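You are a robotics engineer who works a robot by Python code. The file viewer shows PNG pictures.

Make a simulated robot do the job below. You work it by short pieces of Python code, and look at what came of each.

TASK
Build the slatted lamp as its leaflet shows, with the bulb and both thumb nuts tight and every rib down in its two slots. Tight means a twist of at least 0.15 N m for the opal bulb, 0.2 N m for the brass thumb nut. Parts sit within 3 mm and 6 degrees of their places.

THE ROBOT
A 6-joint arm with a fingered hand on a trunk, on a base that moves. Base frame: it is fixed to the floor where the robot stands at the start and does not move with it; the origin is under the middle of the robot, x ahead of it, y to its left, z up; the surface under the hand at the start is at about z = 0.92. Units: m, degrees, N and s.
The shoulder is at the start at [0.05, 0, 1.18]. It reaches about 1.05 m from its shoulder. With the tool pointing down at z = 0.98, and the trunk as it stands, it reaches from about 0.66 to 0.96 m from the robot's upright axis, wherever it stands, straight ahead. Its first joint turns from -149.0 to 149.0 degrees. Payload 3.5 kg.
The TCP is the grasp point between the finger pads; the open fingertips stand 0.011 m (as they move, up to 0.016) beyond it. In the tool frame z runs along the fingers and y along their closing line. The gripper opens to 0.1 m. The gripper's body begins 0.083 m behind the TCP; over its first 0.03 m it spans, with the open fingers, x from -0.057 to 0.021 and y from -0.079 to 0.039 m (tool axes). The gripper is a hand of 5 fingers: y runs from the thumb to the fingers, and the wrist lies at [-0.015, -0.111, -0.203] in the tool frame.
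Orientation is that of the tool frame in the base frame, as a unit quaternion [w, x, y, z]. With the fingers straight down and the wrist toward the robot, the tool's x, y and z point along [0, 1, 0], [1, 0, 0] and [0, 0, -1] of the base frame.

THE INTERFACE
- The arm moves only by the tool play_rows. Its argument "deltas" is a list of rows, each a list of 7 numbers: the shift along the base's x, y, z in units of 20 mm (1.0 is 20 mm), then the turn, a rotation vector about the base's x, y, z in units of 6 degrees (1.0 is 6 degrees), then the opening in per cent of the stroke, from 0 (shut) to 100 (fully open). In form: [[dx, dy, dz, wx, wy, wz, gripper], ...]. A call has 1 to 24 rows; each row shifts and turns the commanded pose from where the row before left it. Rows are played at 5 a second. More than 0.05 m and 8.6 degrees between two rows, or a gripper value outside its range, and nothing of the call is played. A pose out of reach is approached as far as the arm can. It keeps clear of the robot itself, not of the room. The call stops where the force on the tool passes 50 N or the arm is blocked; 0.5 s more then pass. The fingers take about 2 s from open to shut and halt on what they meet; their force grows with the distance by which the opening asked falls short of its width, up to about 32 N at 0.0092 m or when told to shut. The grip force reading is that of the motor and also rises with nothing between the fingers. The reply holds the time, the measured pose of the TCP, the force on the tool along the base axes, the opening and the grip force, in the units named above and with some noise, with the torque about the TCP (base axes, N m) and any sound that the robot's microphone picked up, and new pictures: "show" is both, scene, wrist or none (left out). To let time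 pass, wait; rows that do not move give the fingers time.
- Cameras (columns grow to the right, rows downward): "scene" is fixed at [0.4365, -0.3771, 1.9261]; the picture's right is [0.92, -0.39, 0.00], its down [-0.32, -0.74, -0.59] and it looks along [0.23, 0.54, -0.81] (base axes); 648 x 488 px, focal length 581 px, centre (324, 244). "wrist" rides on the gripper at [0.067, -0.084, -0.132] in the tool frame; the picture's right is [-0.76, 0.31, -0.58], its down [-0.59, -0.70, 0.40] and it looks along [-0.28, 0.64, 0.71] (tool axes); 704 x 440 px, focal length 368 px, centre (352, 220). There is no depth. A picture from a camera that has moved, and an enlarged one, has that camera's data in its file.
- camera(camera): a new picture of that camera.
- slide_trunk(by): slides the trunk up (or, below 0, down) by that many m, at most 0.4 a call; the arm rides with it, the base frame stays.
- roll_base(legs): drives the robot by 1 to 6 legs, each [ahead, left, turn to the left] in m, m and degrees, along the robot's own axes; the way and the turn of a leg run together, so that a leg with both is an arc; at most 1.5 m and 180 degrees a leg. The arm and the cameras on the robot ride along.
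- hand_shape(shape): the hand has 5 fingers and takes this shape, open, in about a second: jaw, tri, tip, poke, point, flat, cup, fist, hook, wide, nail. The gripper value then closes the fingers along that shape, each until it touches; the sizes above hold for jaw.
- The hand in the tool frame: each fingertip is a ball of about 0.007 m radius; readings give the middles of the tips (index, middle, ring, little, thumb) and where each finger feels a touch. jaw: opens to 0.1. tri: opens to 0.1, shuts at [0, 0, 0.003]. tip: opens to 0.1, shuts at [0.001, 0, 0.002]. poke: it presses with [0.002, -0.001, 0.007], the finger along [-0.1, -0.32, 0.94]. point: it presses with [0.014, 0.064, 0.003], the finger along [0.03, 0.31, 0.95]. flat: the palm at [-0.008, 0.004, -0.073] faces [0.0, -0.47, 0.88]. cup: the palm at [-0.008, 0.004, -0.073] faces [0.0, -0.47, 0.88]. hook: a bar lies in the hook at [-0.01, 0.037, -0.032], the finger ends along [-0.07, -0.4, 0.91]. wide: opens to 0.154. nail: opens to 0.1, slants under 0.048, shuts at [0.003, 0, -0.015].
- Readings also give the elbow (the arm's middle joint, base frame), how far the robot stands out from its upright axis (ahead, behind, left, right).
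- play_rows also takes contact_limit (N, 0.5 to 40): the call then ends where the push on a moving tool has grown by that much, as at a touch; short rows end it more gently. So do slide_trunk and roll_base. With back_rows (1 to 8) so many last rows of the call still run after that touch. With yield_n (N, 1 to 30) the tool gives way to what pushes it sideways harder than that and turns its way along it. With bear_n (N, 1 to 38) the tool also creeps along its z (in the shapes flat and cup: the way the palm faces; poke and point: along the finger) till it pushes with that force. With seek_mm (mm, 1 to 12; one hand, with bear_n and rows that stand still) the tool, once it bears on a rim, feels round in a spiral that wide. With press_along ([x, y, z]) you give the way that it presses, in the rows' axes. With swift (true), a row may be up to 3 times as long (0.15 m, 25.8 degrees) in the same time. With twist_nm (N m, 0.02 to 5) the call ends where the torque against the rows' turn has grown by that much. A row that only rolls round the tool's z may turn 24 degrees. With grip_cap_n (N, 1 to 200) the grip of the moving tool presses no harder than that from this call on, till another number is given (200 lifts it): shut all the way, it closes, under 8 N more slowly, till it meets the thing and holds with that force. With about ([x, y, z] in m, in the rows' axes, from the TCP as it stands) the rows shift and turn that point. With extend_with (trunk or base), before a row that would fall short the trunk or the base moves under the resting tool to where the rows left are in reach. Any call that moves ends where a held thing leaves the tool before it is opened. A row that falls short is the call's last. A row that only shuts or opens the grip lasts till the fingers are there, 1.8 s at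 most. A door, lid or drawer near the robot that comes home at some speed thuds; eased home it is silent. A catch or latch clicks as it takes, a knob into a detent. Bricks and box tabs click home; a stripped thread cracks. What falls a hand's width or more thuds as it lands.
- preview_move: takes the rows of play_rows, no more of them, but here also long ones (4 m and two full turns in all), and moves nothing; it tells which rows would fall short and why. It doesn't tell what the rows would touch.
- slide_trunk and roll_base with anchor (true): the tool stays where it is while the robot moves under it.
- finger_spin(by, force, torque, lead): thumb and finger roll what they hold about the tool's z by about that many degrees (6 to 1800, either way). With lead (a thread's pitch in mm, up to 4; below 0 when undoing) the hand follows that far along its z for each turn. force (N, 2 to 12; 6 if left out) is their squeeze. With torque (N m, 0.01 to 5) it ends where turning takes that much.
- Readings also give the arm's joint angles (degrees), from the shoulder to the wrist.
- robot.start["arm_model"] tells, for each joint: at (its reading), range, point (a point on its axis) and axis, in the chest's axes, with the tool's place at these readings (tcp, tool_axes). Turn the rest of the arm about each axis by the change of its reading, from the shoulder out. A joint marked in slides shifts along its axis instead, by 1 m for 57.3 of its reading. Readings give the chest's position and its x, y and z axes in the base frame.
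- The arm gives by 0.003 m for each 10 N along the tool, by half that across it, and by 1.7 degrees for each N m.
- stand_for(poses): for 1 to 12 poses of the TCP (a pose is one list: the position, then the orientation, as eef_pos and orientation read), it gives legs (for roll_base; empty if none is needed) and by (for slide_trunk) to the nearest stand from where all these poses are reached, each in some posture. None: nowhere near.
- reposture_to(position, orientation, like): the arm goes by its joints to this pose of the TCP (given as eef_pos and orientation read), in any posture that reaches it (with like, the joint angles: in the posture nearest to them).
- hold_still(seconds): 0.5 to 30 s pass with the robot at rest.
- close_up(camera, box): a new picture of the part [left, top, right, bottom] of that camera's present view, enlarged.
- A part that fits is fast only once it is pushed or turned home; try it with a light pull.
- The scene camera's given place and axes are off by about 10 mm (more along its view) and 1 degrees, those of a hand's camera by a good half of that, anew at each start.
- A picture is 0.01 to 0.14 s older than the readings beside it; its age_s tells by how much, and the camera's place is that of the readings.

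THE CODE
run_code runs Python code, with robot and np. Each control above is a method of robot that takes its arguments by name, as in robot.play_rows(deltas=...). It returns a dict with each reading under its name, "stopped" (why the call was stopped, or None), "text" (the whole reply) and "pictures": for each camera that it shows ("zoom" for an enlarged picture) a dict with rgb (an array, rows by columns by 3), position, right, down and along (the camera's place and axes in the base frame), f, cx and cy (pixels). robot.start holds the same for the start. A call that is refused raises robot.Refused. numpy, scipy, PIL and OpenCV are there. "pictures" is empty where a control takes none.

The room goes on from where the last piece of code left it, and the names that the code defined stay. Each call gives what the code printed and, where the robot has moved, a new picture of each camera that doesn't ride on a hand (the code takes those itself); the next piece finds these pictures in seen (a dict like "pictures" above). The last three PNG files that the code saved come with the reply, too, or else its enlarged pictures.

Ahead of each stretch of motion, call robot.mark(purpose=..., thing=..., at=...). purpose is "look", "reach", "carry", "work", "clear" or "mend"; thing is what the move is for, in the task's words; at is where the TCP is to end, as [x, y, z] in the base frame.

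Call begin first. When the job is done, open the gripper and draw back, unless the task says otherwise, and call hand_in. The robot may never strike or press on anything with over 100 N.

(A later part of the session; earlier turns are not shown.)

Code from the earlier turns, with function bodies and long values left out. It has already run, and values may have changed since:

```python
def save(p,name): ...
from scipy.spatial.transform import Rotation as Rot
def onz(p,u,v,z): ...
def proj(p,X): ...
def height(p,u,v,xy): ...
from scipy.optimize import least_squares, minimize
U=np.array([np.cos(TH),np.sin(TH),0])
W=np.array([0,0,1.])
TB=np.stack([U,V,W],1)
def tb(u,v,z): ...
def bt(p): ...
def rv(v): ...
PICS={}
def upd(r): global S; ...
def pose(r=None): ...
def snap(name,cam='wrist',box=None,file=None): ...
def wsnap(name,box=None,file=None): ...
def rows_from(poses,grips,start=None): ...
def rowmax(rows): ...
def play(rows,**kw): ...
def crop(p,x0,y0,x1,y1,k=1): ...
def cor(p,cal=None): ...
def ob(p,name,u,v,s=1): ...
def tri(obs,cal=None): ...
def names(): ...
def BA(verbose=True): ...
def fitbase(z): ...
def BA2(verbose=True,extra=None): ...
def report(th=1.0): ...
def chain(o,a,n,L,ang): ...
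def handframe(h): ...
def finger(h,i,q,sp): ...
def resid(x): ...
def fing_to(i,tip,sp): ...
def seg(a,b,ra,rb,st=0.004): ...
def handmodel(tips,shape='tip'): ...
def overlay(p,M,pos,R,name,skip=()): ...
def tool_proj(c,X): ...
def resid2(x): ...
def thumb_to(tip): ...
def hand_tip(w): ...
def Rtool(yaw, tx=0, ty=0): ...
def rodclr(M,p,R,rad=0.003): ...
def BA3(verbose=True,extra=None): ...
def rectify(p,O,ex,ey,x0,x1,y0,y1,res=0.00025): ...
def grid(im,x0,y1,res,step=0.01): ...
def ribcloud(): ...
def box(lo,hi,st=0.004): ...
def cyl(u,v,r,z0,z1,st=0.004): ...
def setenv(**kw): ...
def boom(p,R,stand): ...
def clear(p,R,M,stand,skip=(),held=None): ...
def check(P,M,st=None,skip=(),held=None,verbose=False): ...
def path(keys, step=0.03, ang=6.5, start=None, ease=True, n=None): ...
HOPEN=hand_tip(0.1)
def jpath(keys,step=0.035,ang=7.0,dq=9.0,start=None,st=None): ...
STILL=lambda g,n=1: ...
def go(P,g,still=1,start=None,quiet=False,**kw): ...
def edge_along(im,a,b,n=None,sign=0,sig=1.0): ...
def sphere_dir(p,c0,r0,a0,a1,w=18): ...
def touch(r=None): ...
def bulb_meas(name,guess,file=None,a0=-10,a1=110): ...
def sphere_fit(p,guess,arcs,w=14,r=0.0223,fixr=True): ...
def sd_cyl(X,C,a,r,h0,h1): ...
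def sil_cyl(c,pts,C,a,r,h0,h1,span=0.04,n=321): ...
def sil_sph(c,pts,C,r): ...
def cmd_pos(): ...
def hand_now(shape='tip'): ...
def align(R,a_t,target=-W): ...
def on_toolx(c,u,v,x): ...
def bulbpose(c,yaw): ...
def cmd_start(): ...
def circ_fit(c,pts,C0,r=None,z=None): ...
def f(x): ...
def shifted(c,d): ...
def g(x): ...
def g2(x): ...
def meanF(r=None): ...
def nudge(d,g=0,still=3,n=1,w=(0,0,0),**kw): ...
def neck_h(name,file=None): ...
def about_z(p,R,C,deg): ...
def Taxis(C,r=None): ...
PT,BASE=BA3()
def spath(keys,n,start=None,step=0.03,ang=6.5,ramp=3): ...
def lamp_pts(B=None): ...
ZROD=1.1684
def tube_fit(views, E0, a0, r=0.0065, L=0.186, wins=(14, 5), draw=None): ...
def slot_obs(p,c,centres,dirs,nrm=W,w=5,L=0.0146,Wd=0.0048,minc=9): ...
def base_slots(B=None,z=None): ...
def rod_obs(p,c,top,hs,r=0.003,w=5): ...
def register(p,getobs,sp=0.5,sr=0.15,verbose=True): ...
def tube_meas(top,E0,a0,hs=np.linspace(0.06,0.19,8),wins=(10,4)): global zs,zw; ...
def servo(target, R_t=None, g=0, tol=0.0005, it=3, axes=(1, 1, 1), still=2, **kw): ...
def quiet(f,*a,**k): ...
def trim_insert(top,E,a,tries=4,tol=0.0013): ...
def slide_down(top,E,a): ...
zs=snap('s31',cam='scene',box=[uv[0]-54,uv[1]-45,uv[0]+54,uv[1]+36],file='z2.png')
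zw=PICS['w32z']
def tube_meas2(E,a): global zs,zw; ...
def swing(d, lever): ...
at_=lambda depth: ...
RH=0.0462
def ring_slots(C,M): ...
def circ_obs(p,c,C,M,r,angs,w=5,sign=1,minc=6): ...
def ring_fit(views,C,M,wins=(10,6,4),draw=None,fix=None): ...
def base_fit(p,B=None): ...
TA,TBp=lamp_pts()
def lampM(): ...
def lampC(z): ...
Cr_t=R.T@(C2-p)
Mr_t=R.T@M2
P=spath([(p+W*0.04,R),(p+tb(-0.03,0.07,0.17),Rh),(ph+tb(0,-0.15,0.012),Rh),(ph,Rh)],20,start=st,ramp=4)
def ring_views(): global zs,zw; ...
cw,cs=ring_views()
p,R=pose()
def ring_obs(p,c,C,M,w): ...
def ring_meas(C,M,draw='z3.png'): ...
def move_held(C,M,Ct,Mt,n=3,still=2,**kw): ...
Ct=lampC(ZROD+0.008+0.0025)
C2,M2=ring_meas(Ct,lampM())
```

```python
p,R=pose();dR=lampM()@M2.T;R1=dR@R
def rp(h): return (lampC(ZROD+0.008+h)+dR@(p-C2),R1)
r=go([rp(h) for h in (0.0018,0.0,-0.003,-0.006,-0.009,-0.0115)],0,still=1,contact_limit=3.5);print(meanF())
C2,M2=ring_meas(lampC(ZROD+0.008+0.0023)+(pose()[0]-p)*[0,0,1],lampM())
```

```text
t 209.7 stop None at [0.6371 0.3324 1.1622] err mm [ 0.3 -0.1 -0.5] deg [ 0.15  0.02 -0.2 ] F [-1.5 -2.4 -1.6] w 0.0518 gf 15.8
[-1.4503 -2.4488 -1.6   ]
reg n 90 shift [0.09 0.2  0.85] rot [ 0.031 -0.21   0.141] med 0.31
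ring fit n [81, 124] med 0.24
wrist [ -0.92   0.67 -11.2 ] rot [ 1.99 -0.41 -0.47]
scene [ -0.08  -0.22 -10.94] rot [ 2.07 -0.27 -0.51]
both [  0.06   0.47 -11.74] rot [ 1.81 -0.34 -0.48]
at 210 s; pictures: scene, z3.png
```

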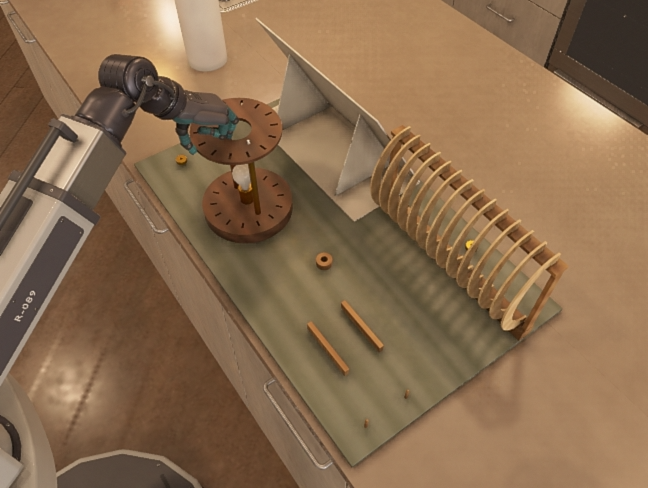

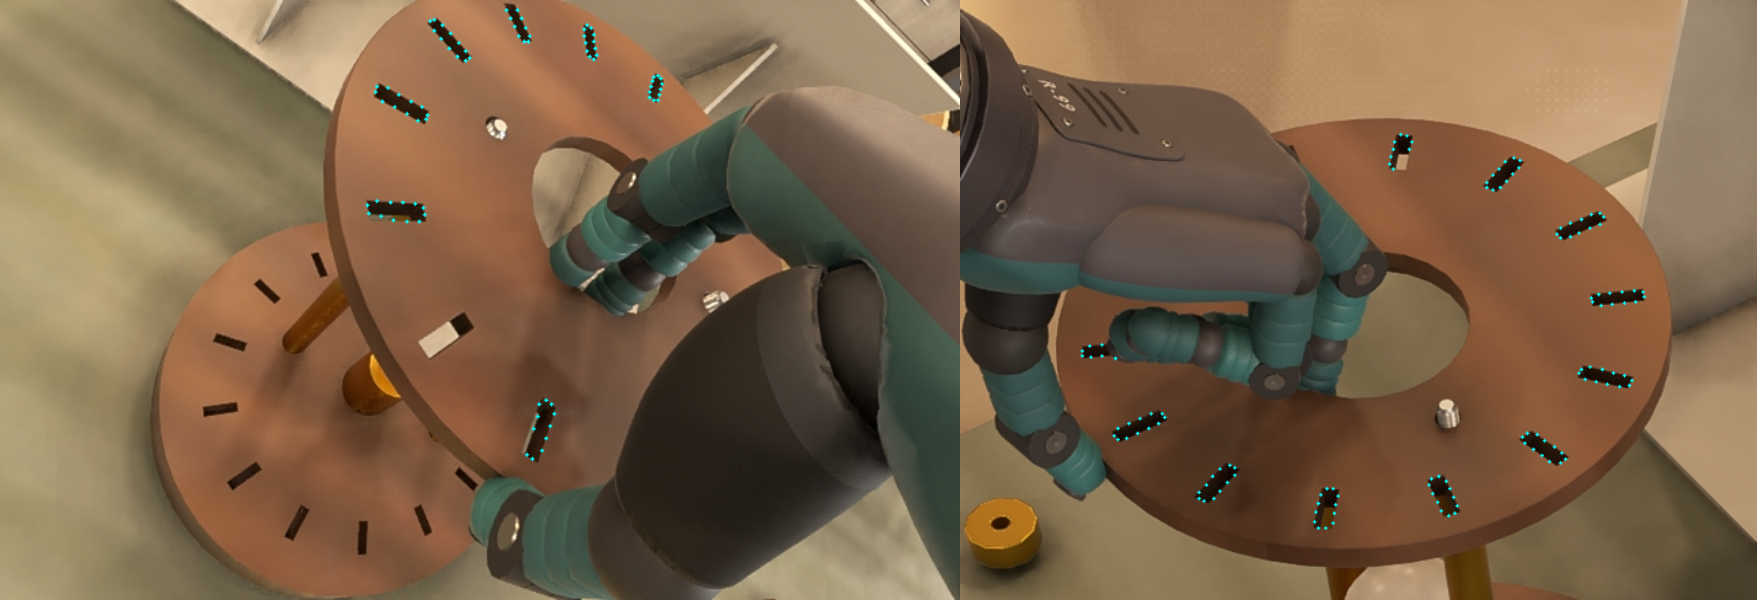

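```python
p,R=pose();dR=rv(-U*1.9);R1=dR@R;sh=tb(-0.0004,-0.0008,0)
def rp(h): return (np.r_[C2[:2],ZROD+0.008+h]+sh+dR@(p-C2),R1)
r=go([rp(h) for h in (-0.012,-0.0145,-0.017,-0.0195,-0.022,-0.0235)],0,still=0,contact_limit=4.5);print(meanF())
C2,M2=ring_meas(C2+(pose()[0]-p)*[0,0,1],lampM())
```

```text
t 211.3 stop None at [0.6365 0.3326 1.1511] err mm [-0.3  1.1  0.6] deg [ 0.25 -0.15  0.16] F [ 1.2 -0.1  1.2] w 0.0515 gf 16.1
[ 1.2152 -0.0581  1.2   ]
reg n 90 shift [0.11 0.35 0.83] rot [ 0.005 -0.132  0.228] med 0.33
ring fit n [80, 122] med 0.24
wrist [ -1.07  -0.62 -21.65] rot [ 0.17 -0.85 -0.62]
scene [ -0.45  -0.85 -21.17] rot [ 0.02 -0.68 -0.74]
both [ -0.5   -0.57 -21.6 ] rot [-0.24 -0.7  -0.68]
at 211 s; pictures: scene, z3.png
```

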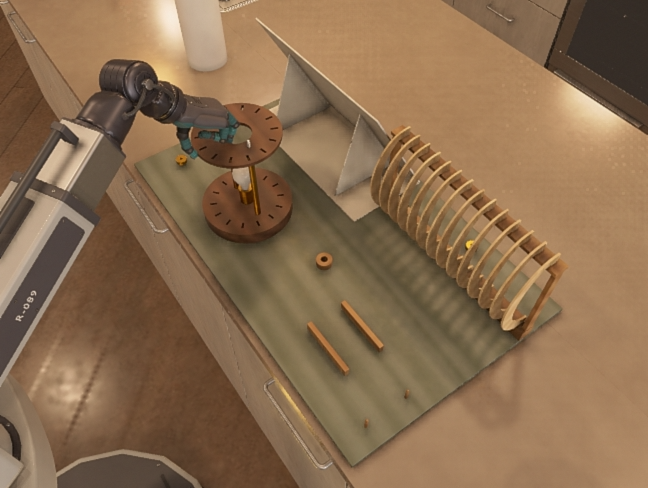

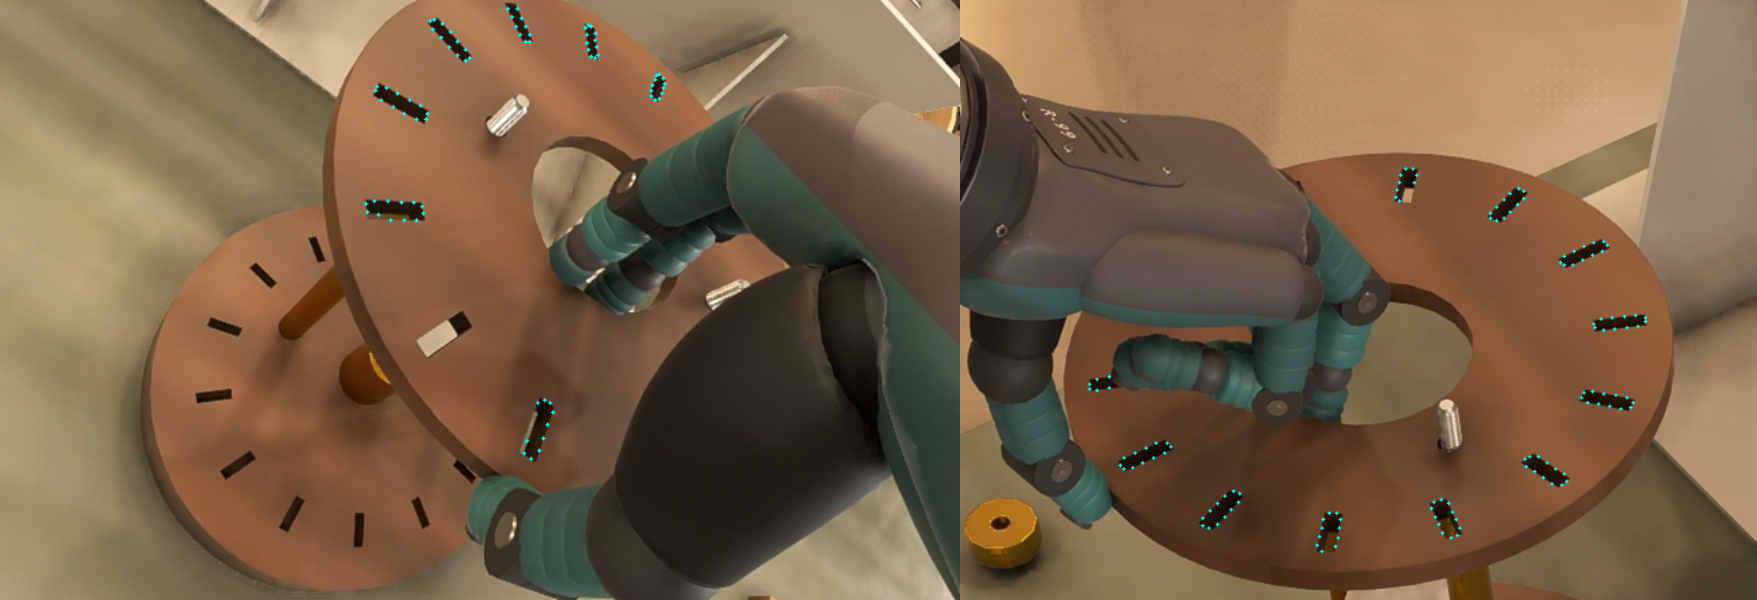

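```python
ZRING=ZROD-0.0213+0.008
setenv(ring=cyl(*bt(lampC(0))[:2],0.0875,ZRING-0.008,ZRING))
p,R=pose();robot.mark(purpose='clear',thing='top ring',at=(p+tb(-0.01,0.03,0.05)).tolist())
r=play(STILL(72,1),grip_cap_n=200);touch()
Rn=Rtool(20,0);pn=PT['nut1']-W*0.002
r=go(path([(p+W*0.028,R),(p+tb(-0.012,0.05,0.05),Rtool(4,0))],step=0.025),72,still=0)
robot.mark(purpose='reach',thing='brass thumb nut',at=pn.tolist())
r=upd(robot.hand_shape(shape='tip'));st=cmd_start()
P=spath([(tb(0.625,0.50,1.16),Rtool(13,0)),(pn+W*0.04,Rn)],12,start=st,ramp=2);check(P,HOPEN);check([(pn,Rn)],hand_tip(0.04))
r=go(P,42,still=2,start=st);touch()
z=wsnap('w36',[240,250,400,370],'z1.png');zs=snap('s36',cam='scene',box=[130,120,238,201],file='z2.png');print(proj(cor(z),PT['nut1']),proj(cor(zs),PT['nut1']))
```

```text
['mean force: [0.36, -0.03, 0.46]', 'ft_torque: [-0.02, 0.0, 0.0]', 'fingertips: [[0.008, 0.0421, 0.0038], [-0.0088, 0.0435, 0.0047], [-0.023, -0.0174, -0.0411], [-0.0329, -0.0157, -0.05], [0.0, -0.043, 0.0022]]']
t 214.5 stop None at [0.6249 0.3832 1.2015] err mm [0.4 0.6 0.4] deg [-0.39  0.27  0.06] F [-0.4 -0.  -0.1] w 0.0712 gf 0.0
n 12 qmin [-43.2  90.6   6.7 -18.6 -79.8  27.9] qmax [-35.  112.    9.7 -16.4 -56.9  29.7] dq 3.5 clear (0.0271, 'rodB', 'f02') at 0
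n 1 qmin [-42.9  87.1   9.8 -17.1 -53.6  29.1] qmax [-42.9  87.1   9.8 -17.1 -53.6  29.1] dq 0 clear (0.0052, 'counter', 'f02') at 0
t 218.4 stop None at [0.6384 0.5462 0.9851] err mm [0.3 0.4 0.9] deg [0.   0.   0.06] F [-0.4  0.1  0.4] w 0.0416 gf 0.1
['mean force: [0.11, -0.03, -0.02]', 'ft_torque: [0.01, 0.0, 0.01]', 'fingertips: [[0.0004, 0.0278, 0.004], [-0.009, -0.0122, -0.0317], [-0.023, -0.0174, -0.0411], [-0.0331, -0.0162, -0.0483], [0.0003, -0.0296, 0.0029]]']
[345.8051 236.2588] [306.7967 232.892 ]
at 219 s; pictures: scene, z1.png, z2.png
```

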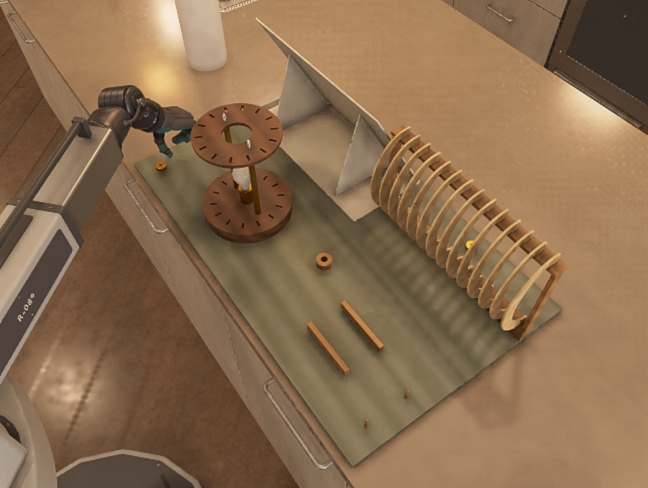

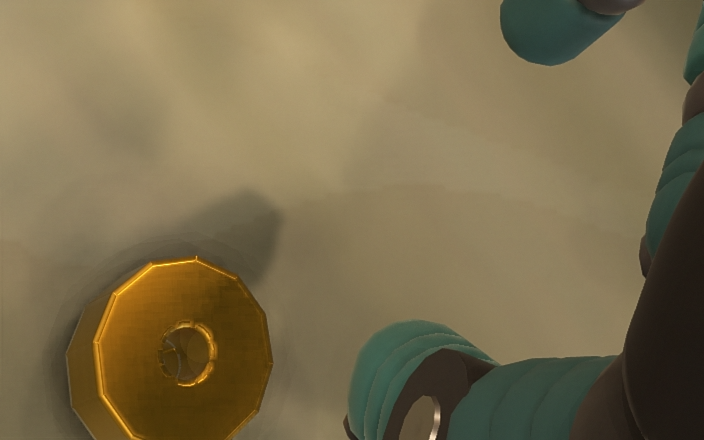

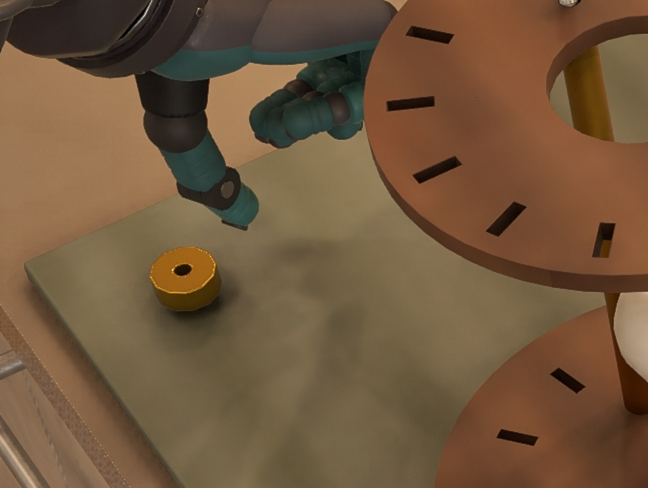

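```python
print([l for l in S['text'].split('\n') if 'sound' in l or 'stop' in l])
z=wsnap('w37',[215,290,345,410],'z1.png')
X=tri([(PICS['w36'],189,353),(zs,182,270)]);print(bt(X),bt(PT['nut1']),proj(cor(PICS['w36']),X),proj(cor(zs),X))
snap('s37',cam='scene',file='z2.png')
```

```text
['stops so far: 1, the hardest at 59 N']
[0.5957 0.5512 0.9544] [0.6381 0.5458 0.9462] [139.6004 409.6787] [197.3631 254.0462]
at 219 s; pictures: z1.png, z2.png
```

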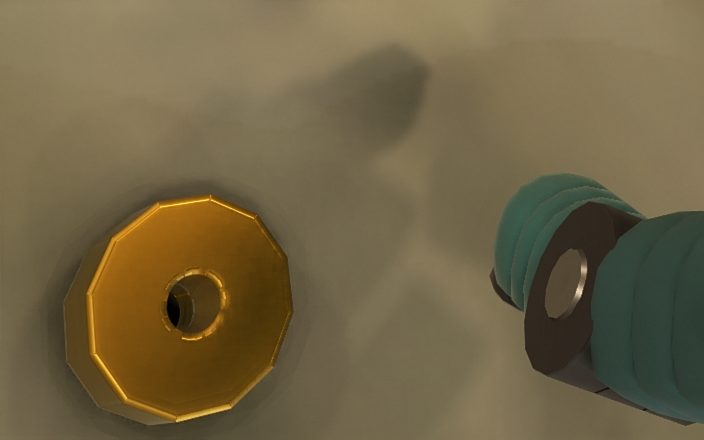

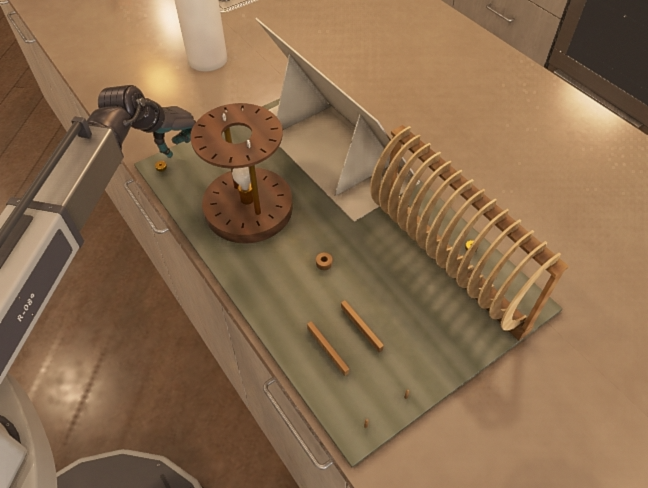

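```python
z2_=wsnap('w38',[215,290,345,410],'z1.png');zs=snap('s38',cam='scene',box=[130,120,238,201],file='z2.png')
print(np.abs(np.asarray(z2_['rgb']).astype(float)-np.asarray(z['rgb'])).mean())
X=tri([(z2_,195,304),(zs,182,270)]);print(bt(X),proj(cor(z2_),X),proj(cor(zs),X))
c=cor(z2_);print('D',np.linalg.norm(onz(c,210,196,X[2])-onz(c,177,420,X[2])),'hole',np.linalg.norm(onz(c,200,270,X[2])-onz(c,190,338,X[2])))
Xe=onz(c,91,354,X[2]);print('height',X[2]-height(c,67,366,Xe)[2])
```

```text
6.483174070247934
[0.588  0.5542 0.9469] [201.1514 297.9336] [180.0976 271.5194]
D 0.025279970952960872 hole 0.00768786740663175
height 0.010176708633571452
at 219 s; pictures: z1.png, z2.png
```

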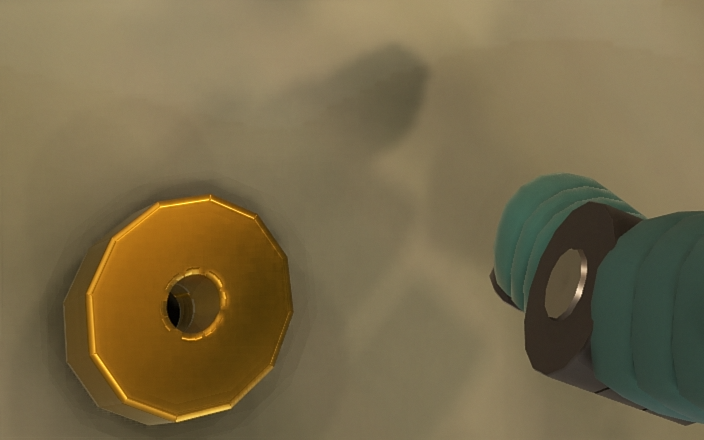

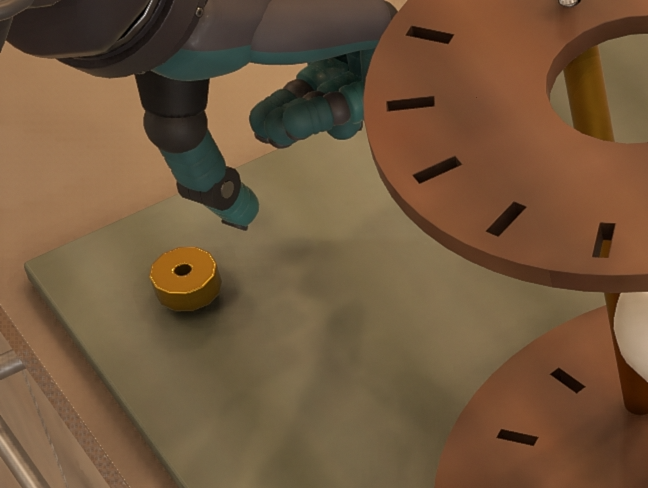

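```python
N1=onz(c,195,304,0.9467);cs_=[bt(onz(c,*uv,0.9467)-N1) for uv in [(210,196),(159,203),(113,238),(89,294),(91,354),(122,403),(177,420),(232,406),(275,365),(292,312),(287,259),(256,213)]]
hs=np.array([np.degrees(np.arctan2(d[1],d[0]))%30 for d in cs_]);print(bt(N1),hs.round(0),bt(np.mean(cs_,0)@TB.T))
hc=np.degrees(np.angle(np.exp(1j*np.radians(hs*12)).mean()))/12;yaw=hc+15+30*np.round((20-hc-15)/30);print(yaw)
Rn=Rtool(yaw,0);pn=N1-W*0.0018+Rn[:,1]*0.001
robot.mark(purpose='reach',thing='brass thumb nut',at=pn.tolist())
st=cmd_start();P=path([(pn+W*0.025,Rn),(pn,Rn)],step=0.02,start=st);check(P,hand_tip(0.042))
r=go(P,42,still=2,start=st)
def nut_fit(p,C,M=None,ang=None,wins=(12,6,4),draw=None,free=False):
    # top face of the nut: bore chamfer circle and the 12-gon rim
    c=cor(p);M=np.eye(3) if M is None else M
    return c
z=wsnap('w39',[290,235,420,355],'z1.png');print(proj(cor(z),N1))
```

```text
[0.5871 0.5542 0.9467] [12. 11. 11. 11. 10. 10. 11. 12. 12. 11. 11. 13.] [-0.      0.0001  0.    ]
26.323150829236923
n 5 qmin [-45.5  87.    7.9 -16.1 -56.8  24.4] qmax [-43.9  90.6   9.1 -14.4 -52.5  27.4] dq 2.0 clear (0.0062, 'counter', 'f02') at 4
t 220.1 stop None at [0.5881 0.5551 0.9455] err mm [0.1 0.5 0.6] deg [-0.05 -0.25 -0.07] F [ 0.3 -0.4  0.1] w 0.0421 gf 0.0
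[389.07   223.9444]
at 220 s; pictures: scene, z1.png
```

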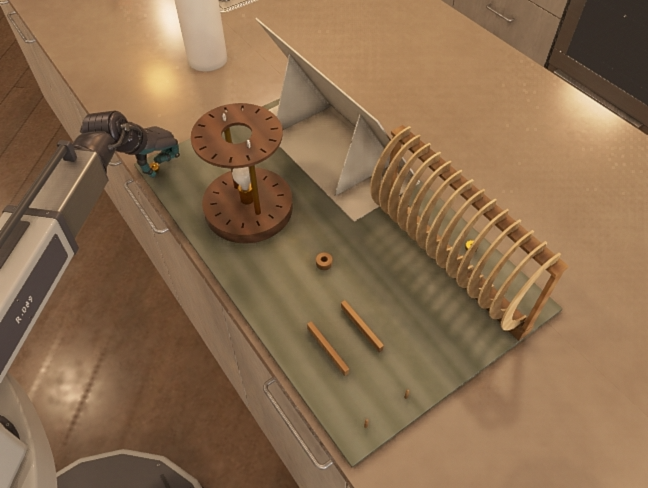

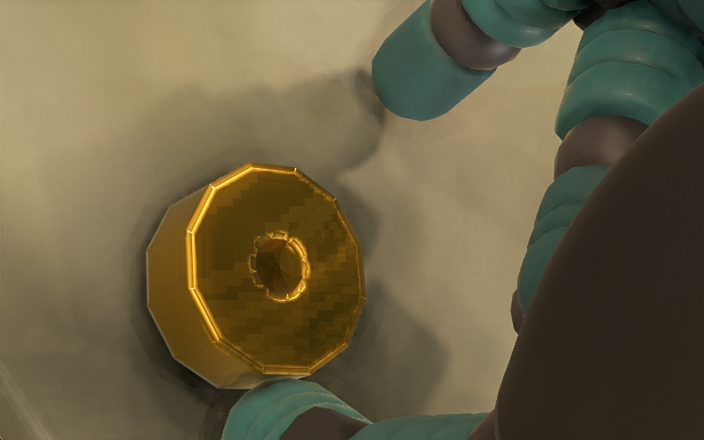

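```python
zs=snap('s39',cam='scene',box=[120,125,228,206],file='z2.png')
p,R=pose();X=onz(cor(z),279,266,0.9467);print(bt(X),R.T@(X-p),proj(cor(zs),X))
upd(robot.hold_still(seconds=0.5));print(S['time']);touch()
z=wsnap('w40',[290,235,420,355],'z1.png');zs=snap('s40',cam='scene',box=[120,125,228,206],file='z3.png')
```

```text
[0.5695 0.5591 0.9467] [ 0.0118 -0.0148 -0.0013] [190.9466 254.0261]
220.6
['mean force: [0.28, -0.3, 0.02]', 'ft_torque: [0.01, -0.01, 0.01]', 'fingertips: [[0.0004, 0.0278, 0.004], [-0.009, -0.0122, -0.0317], [-0.023, -0.0174, -0.0411], [-0.0331, -0.0162, -0.0483], [0.0003, -0.0296, 0.0029]]']
at 221 s; pictures: scene, z2.png, z1.png, z3.png
```

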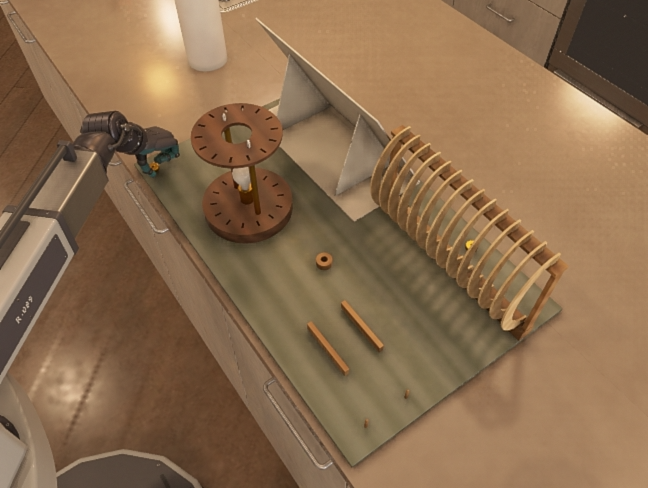

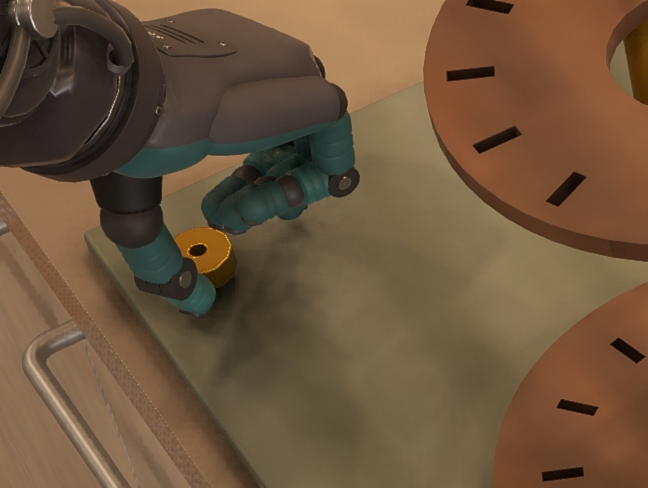

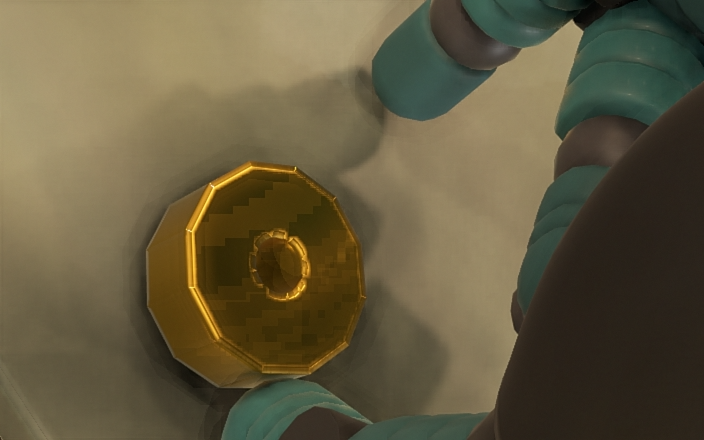

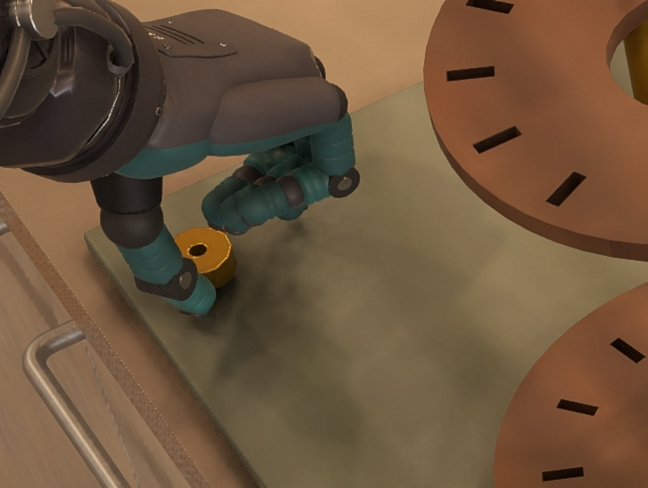

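```python
def nut_pnp(c,corners,C0,extra=None,r=0.0124):
    k=np.arange(len(corners));best=None
    for tilt in [(0,0),(20,0),(-20,0),(0,20),(0,-20)]:
        X0=onz(c,*corners[0],C0[2])-C0;a0=np.degrees(np.arctan2(X0[1],X0[0]))
        def f(x):
            M=rv([x[3],x[4],0]);a=np.radians(x[5]-30*k);X=x[:3]/1000+r*np.c_[np.cos(a),np.sin(a),0*a]@M.T
            out=(proj(c,X)-corners).ravel()
            if extra: out=np.r_[out,(proj(extra[0],x[:3]/1000)-extra[1])*1.0]
            return out
        s=least_squares(f,np.r_[C0*1000,tilt,a0])
        if best is None or s.cost<best.cost: best=s
    return best.x[:3]/1000,rv([best.x[3],best.x[4],0])[:,2],best.x[5],np.sqrt(np.mean(best.fun**2))
cn=np.array([(251,164),(296,168),(335,199),(359,247),(364,297),(347,345),(309,371),(263,371),(220,341),(192,288),(190,232),(212,187)],float)
Cn,nn,an,e=nut_pnp(cor(z),cn,X,(cor(zs),(198,250)));print(bt(Cn),bt(nn),np.degrees(np.arccos(nn[2])),an,e);p,R=pose();print('tool',R.T@(Cn-p),R.T@nn)
cn2=np.array([(210,196),(256,213),(287,259),(292,312),(275,365),(232,406),(177,420),(122,403),(91,354),(89,294),(113,238),(159,203)],float)
print([np.round(bt(x),4) if np.ndim(x) else x for x in nut_pnp(cor(z2_),cn2,N1,(cor(PICS['s38']),(182,270)))])
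print('mat near edge u',bt(onz(cor(zs),175,365,0.93)),bt(onz(cor(zs),87,237,0.93)))
```

```text
[0.5703 0.5589 0.9461] [-0.0126 -0.0106  0.9999] 0.9447657767721709 81.34569618026637 1.5530919517280317
tool [ 0.0113 -0.0143 -0.0005] [-0.0066 -0.0125 -0.9999]
[array([0.5867, 0.5545, 0.948 ]), array([-0.058 ,  0.0375,  0.9976]), np.float64(53.39784075729096), np.float64(1.9151308384822658)]
mat near edge u [0.543  0.5254 0.93  ] [0.5436 0.6088 0.93  ]
at 221 s; pictures: none, as the robot has not moved
```

```python
pn=Cn-W*0.0018+Rn[:,1]*0.001
robot.mark(purpose='reach',thing='brass thumb nut',at=pn.tolist())
st=cmd_start();r=go([(st[0]+(pn-st[0])*0.5-Rn[:,1]*0.002,Rn),(pn,Rn)],42,still=2,start=st);touch()
z=wsnap('w41',[290,235,420,355],'z1.png');p,R=pose();print(proj(cor(z),Cn),R.T@(Cn-p))
```

```text
t 221.5 stop None at [0.5693 0.5591 0.944 ] err mm [-1.8 -0.2 -0.3] deg [ 0.16  0.02 -0.22] F [ 0.8 -0.3  0.2] w 0.0416 gf 0.1
['mean force: [-0.25, 0.1, -0.03]', 'ft_torque: [0.02, -0.04, 0.0]', 'fingertips: [[0.0004, 0.0278, 0.004], [-0.009, -0.0122, -0.0317], [-0.023, -0.0174, -0.0411], [-0.0331, -0.0162, -0.0483], [0.0003, -0.0296, 0.0029]]']
[387.9663 222.2174] [-0.0006  0.0008 -0.0021]
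at 222 s; pictures: scene, z1.png
```

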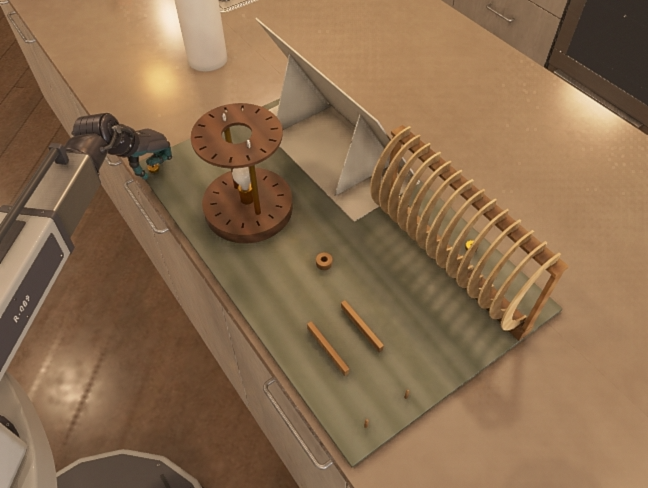

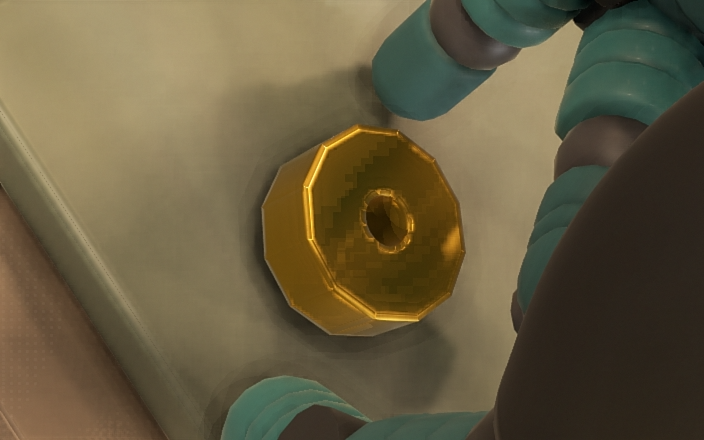

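```python
def grip(cap,minf=None,maxwait=4):
    r=play(STILL(0,1),grip_cap_n=cap)
    for i in range(maxwait):
        if r['grip_force']>(minf or 0.75*cap): break
        r=play(STILL(0,3))
    touch();print('t',r['time'],'gf',r['grip_force'],'w',r['width'],'F',meanF().round(1));return r
r=grip(12)
p,R=pose();Rh=Rtool(20,0);ph=TBp+W*(0.016+0.012-0.002)
robot.mark(purpose='carry',thing='brass thumb nut',at=(TBp+W*0.012).tolist())
st=cmd_start();NUT=cyl(0,0,0.0125,-0.002,0.014)
P=spath([(p+W*0.04,R),(tb(0.60,0.53,1.17),Rtool(23,0)),(ph+tb(-0.02,0.04,0.008),Rh),(ph,Rh)],15,start=st,ramp=3);check(P[2:],hand_now(),held=NUT);print(rowmax(rows_from(P,[0]*len(P))))
if r['grip_force']>8:
    r=go(P,0,still=2,start=st);touch()
    zw=wsnap('w42',[270,235,410,365],'z1.png');zs=snap('s42',cam='scene',box=[170,70,278,151],file='z2.png')
```

```text
['mean force: [-0.04, -0.13, 0.28]', 'ft_torque: [-0.01, -0.02, -0.01]', 'fingertips: [[0.0013, 0.0178, 0.0042], [-0.0103, -0.0144, -0.0395], [-0.024, -0.0181, -0.0459], [-0.0304, -0.018, -0.0559], [0.0011, -0.0146, 0.0035]]', 'touch: [[0.0014, 0.0143, 0.0037], -, -, -, [0.001, -0.0104, 0.0026]]']
t 223.4 gf 12.4 w 0.0209 F [-0.1 -0.1  0.3]
n 13 qmin [-47.   91.8   7.3 -14.8 -74.3   7.5] qmax [-27.4 110.5   9.3  -4.8 -57.5  25.5] dq 3.7 clear (0.0121, 'rodB', 'held') at 12
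(np.float64(0.0407471552905072), np.float64(0.7535323771579201))
t 227.0 stop None at [0.6955 0.3796 1.1943] err mm [ 0.9 -0.3 -0.1] deg [0.24 0.1  0.31] F [-0.7 -0.1 -1.2] w 0.0164 gf 12.0
['mean force: [0.62, -0.27, -0.59]', 'ft_torque: [0.03, -0.02, 0.0]', 'fingertips: [[0.0005, 0.0178, 0.0039], [-0.0081, -0.0158, -0.049], [-0.0227, -0.0195, -0.055], [-0.0322, -0.0174, -0.063], [0.0025, -0.0158, 0.0028]]', 'touch: [[0.0002, 0.0127, 0.0037], -, -, -, [0.0017, -0.0109, 0.0025]]']
at 227 s; pictures: scene, z1.png, z2.png
```

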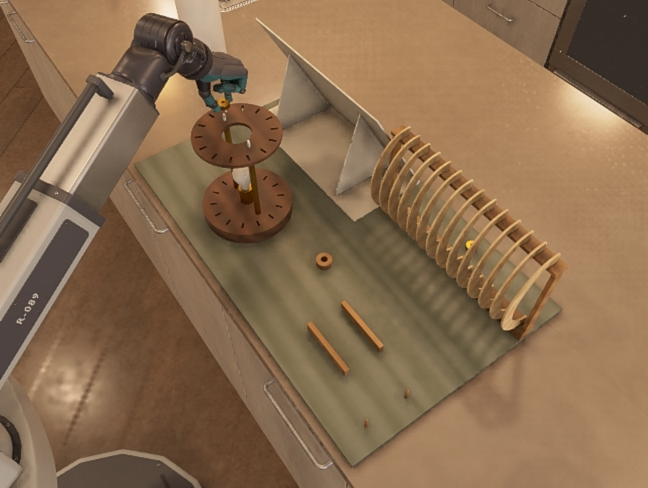

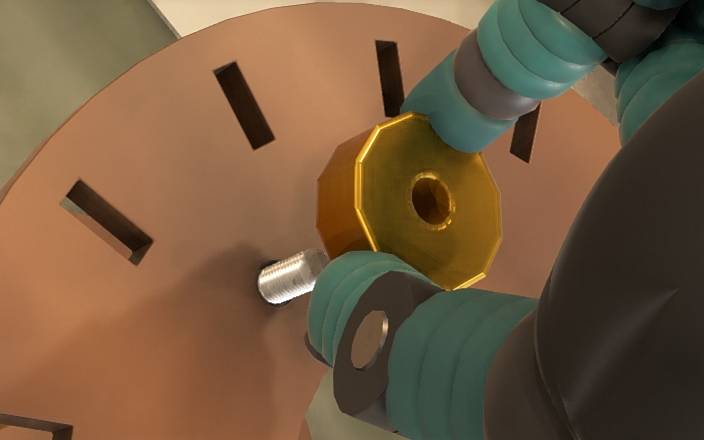

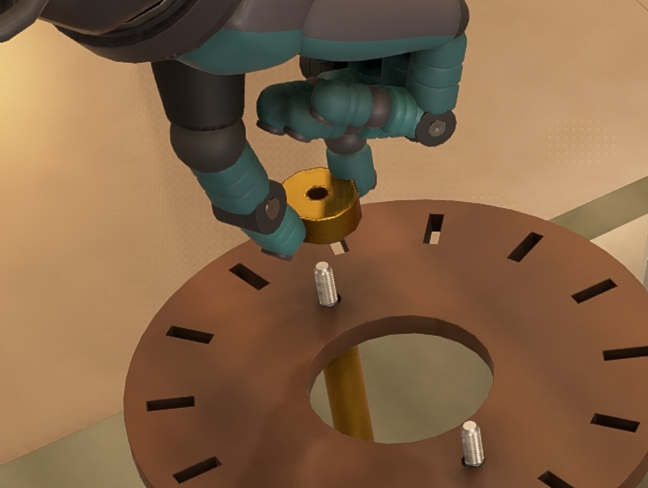

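```python
def ring_now():
    z=snap('rs',cam='scene',box=[185,95,293,176]);C,M=ring_fit([cor(z)],lampC(ZRING),lampM(),fix=np.array([.02,.02,30,30,30,.02]));return C,M
RC,RM=ring_now();print('ring vs base',bt(RC-lampC(ZRING))*1000,np.degrees(Rot.from_matrix(RM@lampM().T).as_rotvec()))
cs=cor(zs);print('rod tips',proj(cs,[TBp,TA]))
cw=register(zw,lambda c,w:ring_obs(zw,c,RC,RM,w*2),sp=0.7,sr=0.1)
def nut_pose(cw,cs,top,low,hole_w,hole_s,C0,a0=None):
    def f(x):
        M=rv([x[3],x[4],0]);C=x[:3]/1000;out=[]
        for D,h,r in((top,0,0.0124),(low,-0.0097,0.0125)):
            if D:
                a=np.radians(x[5]-30*np.array(list(D)));out.append((proj(cw,C+np.c_[r*np.cos(a),r*np.sin(a),h+0*a]@M.T)-np.array(list(D.values()))).ravel())
        out.append(proj(cw,C)-hole_w)
        if hole_s is not None: out.append((proj(cs,C)-hole_s)*2.5)
        return np.concatenate(out)
    k=list(top)[0];X0=onz(cw,*top[k],C0[2])-onz(cw,*hole_w,C0[2])
    s=least_squares(f,np.r_[C0*1000,0,0,np.degrees(np.arctan2(X0[1],X0[0]))+30*k],loss='soft_l1')
    return s.x[:3]/1000,rv([s.x[3],s.x[4],0])[:,2],np.sqrt(np.mean(s.fun**2))
p,R=pose()
Cn,nn,e=nut_pose(cw,cs,{0:(413,113),3:(499,190),4:(501,235),5:(485,274),6:(451,290),8:(373,249),9:(356,208),10:(356,161),11:(376,127)},{11:(339,146),10:(319,181),9:(318,228)},(432,199),(318,193),p+W*0.002)
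print('bottom-rod',bt(Cn-nn*0.016-TBp)*1000,'axis',bt(nn),np.degrees(np.arccos(nn[2])),e,'tool',R.T@(Cn-p),R.T@nn)
print('rod in wrist',proj(cw,[TBp,TBp-W*0.0133]))
```

```text
ring fit n [152] med 0.13
ring vs base [-0.3897 -0.8377 -0.0012] [ 0.0127 -0.0279 -0.6917]
rod tips [[321.8476 265.9664]
 [470.8855 426.8927]]
reg n 38 shift [ 0.23 -0.66  0.24] rot [-0.088 -0.237  0.113] med 0.64
bottom-rod [ 3.2354 -0.0883 11.961 ] axis [-0.0337  0.0289  0.999 ] 2.544238812234265 1.6056388363344032 tool [ 0.      0.0019 -0.002 ] [ 0.0433 -0.0217 -0.9988]
rod in wrist [[314.3353 258.8774]
 [270.904  277.5523]]
at 227 s; pictures: 555_zoom.png
```

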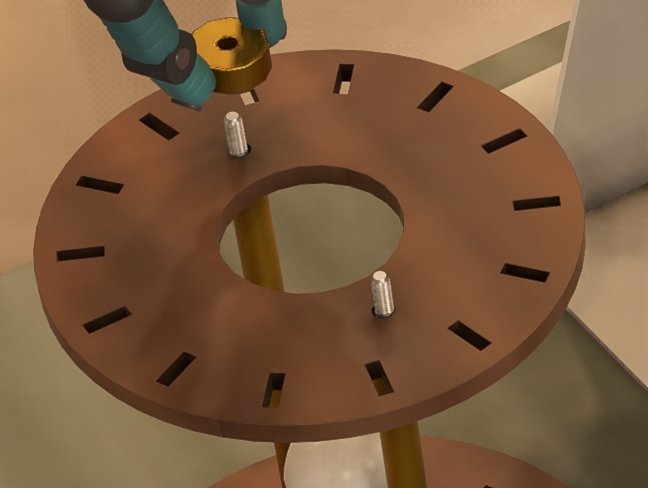

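```python
def align_held(C,n,Ct,nrows=3,**kw):
    p,R=pose();R1=align(R,R.T@n,W);dR=R1@R.T;p1=Ct+dR@(p-C)
    r=go(spath([(p1,R1)],nrows,ramp=1),0,still=2,**kw);return r
r=align_held(Cn,nn,TBp+W*0.018)
zw=wsnap('w43',[270,235,410,365],'z1.png');zs=snap('s43',cam='scene',box=[170,70,278,151],file='z2.png')
print(proj(cor(zs),TBp+W*0.018),proj(cor(zw),TBp+W*0.018))
```

```text
t 228.1 stop None at [0.6934 0.3791 1.1839] err mm [ 0.6 -0.1 -0.5] deg [-0.41  0.02  0.01] F [-0.5  0.2 -0.1] w 0.0161 gf 12.4
[314.1044 222.0186] [433.0419 193.7044]
at 228 s; pictures: scene, z1.png, z2.png
```

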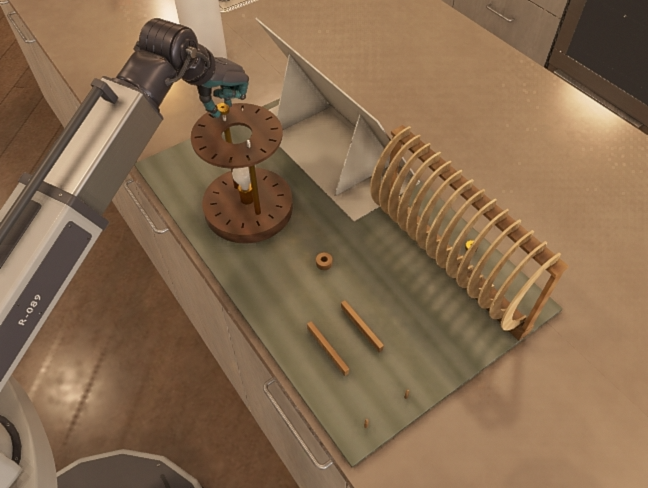

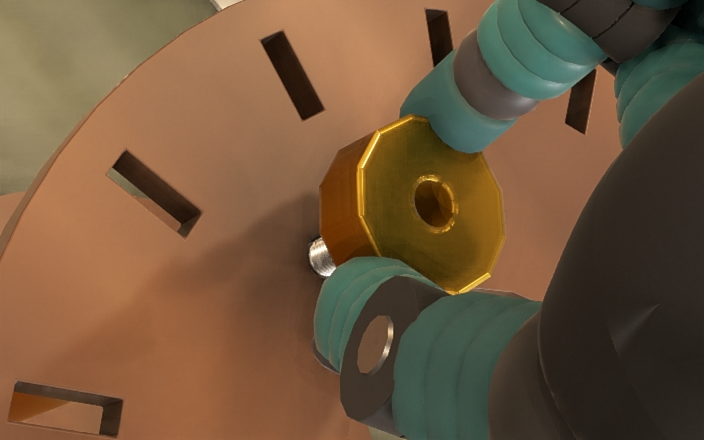

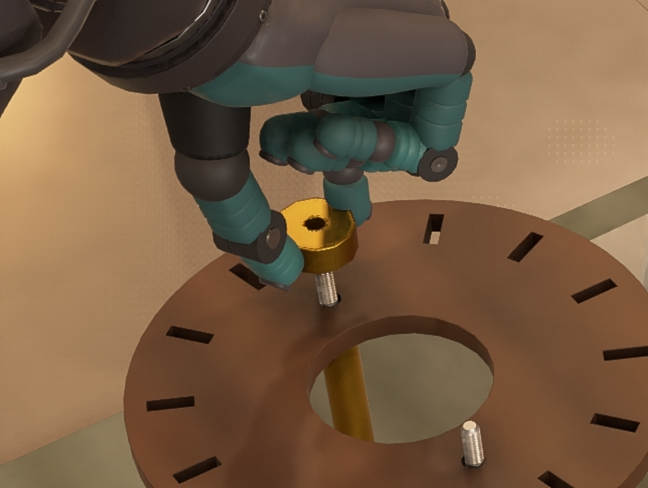

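```python
cs=cor(zs);cw=register(zw,lambda c,w:ring_obs(zw,c,RC,RM,w*2),sp=0.7,sr=0.1);p,R=pose()
Cn,nn,e=nut_pose(cw,cs,{0:(415,116),3:(502,194),4:(505,239),5:(489,278),6:(455,294),8:(377,253),9:(359,211),10:(359,164),11:(379,130)},{11:(341,149),10:(321,185),9:(320,232)},(435,203),(315,223.5),p+W*0.002)
off=Cn-nn*0.016-TBp;print('bottom-rod',bt(off)*1000,'axis',bt(nn),e)
if np.linalg.norm(off[:2])<0.0018:
    robot.mark(purpose='work',thing='brass thumb nut',at=(p-W*0.012).tolist())
    p1=p-off*[1,1,0]
    r=go([(p1-W*d,R) for d in (0.0005,0.002,0.004,0.006,0.008)],0,still=0,contact_limit=3.5);touch()
    zw=wsnap('w44',[270,235,410,365],'z1.png');zs=snap('s44',cam='scene',box=[170,70,278,151],file='z2.png')
```

```text
reg n 47 shift [-0.08  0.24 -0.1 ] rot [-0.009 -0.151  0.194] med 0.76
bottom-rod [-0.3184 -0.7097  1.7312] axis [0.0101 0.0187 0.9998] 1.630596271442014
t 229.5 stop None at [0.6911 0.3803 1.1759] err mm [-2.6  0.5  0. ] deg [0. 0. 0.] F [ 0.2 -0.9 -0.8] w 0.0161 gf 11.8
['ft_torque: [0.03, 0.0, 0.02]', 'fingertips: [[0.0005, 0.0178, 0.0039], [-0.0081, -0.0158, -0.049], [-0.0227, -0.0195, -0.055], [-0.0322, -0.0174, -0.063], [0.0002, -0.0164, 0.0034]]', 'touch: [[0.0, 0.0131, 0.0041], -, -, -, [0.0002, -0.0107, 0.0024]]']
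at 230 s; pictures: scene, z1.png, z2.png
```

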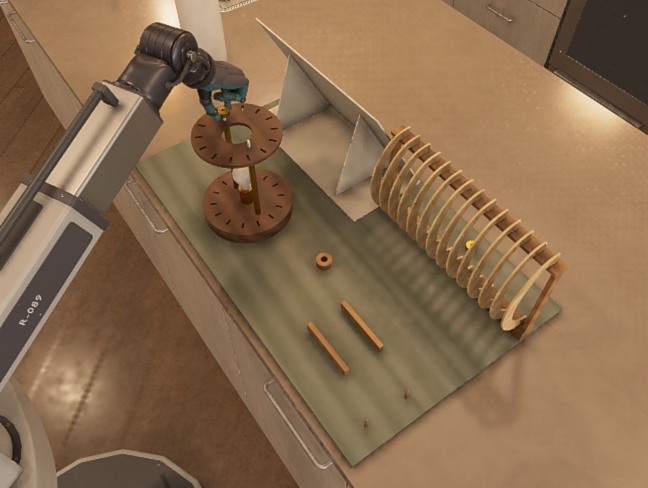

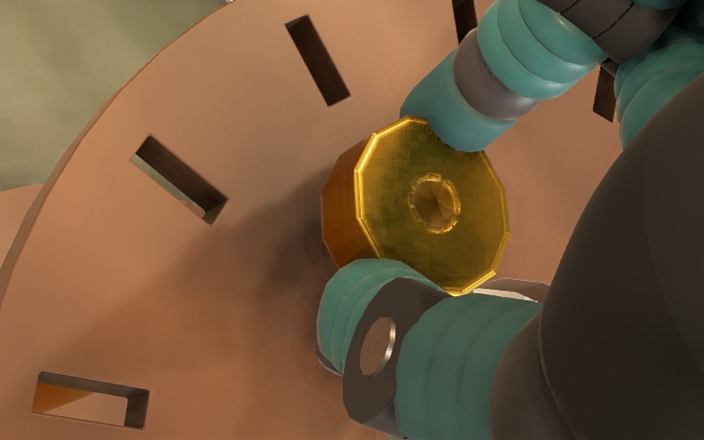

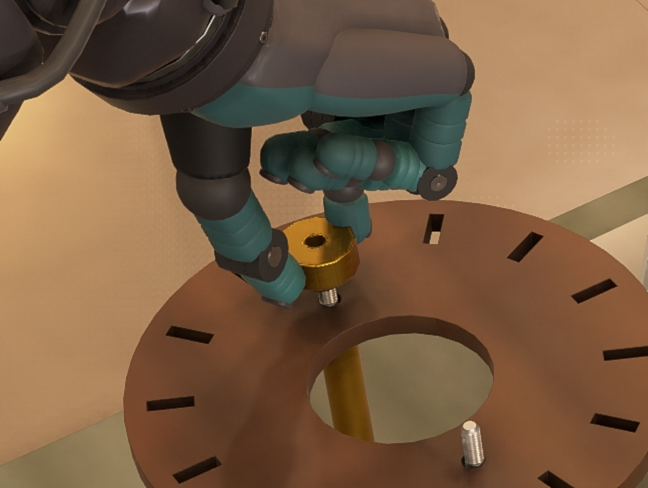

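```python
cs=cor(zs);cw=register(zw,lambda c,w:ring_obs(zw,c,RC,RM,w*2),sp=0.7,sr=0.1);p,R=pose()
Cn,nn,e=nut_pose(cw,cs,{0:(412,117),3:(505,194),4:(510,240),5:(494,278),6:(459,296),8:(376,253),9:(357,211),10:(356,165),11:(375,131)},{11:(341,154),10:(322,190),9:(323,236)},(435,203),(315,241),p+W*0.002)
off=Cn-nn*0.010-TBp;print('bottom-rod',bt(off)*1000,'axis',bt(nn),e,'cmd-meas',bt(cmd_pos()-p)*1000)
```

```text
reg n 34 shift [-0.8  -0.51  0.29] rot [-0.041 -0.167  0.101] med 1.34
bottom-rod [-1.0986 -0.8954  0.78  ] axis [0.0052 0.0984 0.9951] 2.2340250332752127 cmd-meas [ 1.3034 -0.4352  0.2613]
at 230 s; pictures: scene
```

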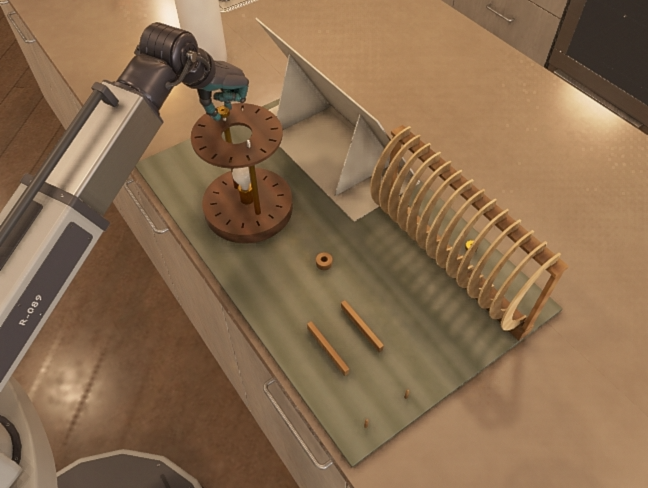

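```python
p1=p+tb(0.0008,0.0,0)
r=go([(p1-W*d,R) for d in (0.001,0.0025,0.004,0.0055)],0,still=2,contact_limit=3.5);touch();print(meanF())
zw=wsnap('w45',[270,235,410,365],'z1.png');zs=snap('s45',cam='scene',box=[197,90,251,131],file='z2.png')
```

```text
t 231.0 stop None at [0.6936 0.38   1.1713] err mm [ 1.7 -0.3  0.9] deg [0. 0. 0.] F [-1.7 -1.7  1.4] w 0.0153 gf 11.7
['mean force: [-0.98, -2.2, 1.66]', 'ft_torque: [-0.02, -0.03, 0.01]', 'fingertips: [[-0.0002, 0.0174, 0.0032], [-0.0081, -0.0158, -0.049], [-0.0227, -0.0195, -0.055], [-0.0322, -0.0174, -0.063], [0.0, -0.0165, 0.0036]]', 'touch: [[-0.0002, 0.013, 0.0037], -, -, -, [-0.0003, -0.0107, 0.003]]']
[-1.4228 -1.9432  1.66  ]
at 231 s; pictures: scene, z1.png, z2.png
```

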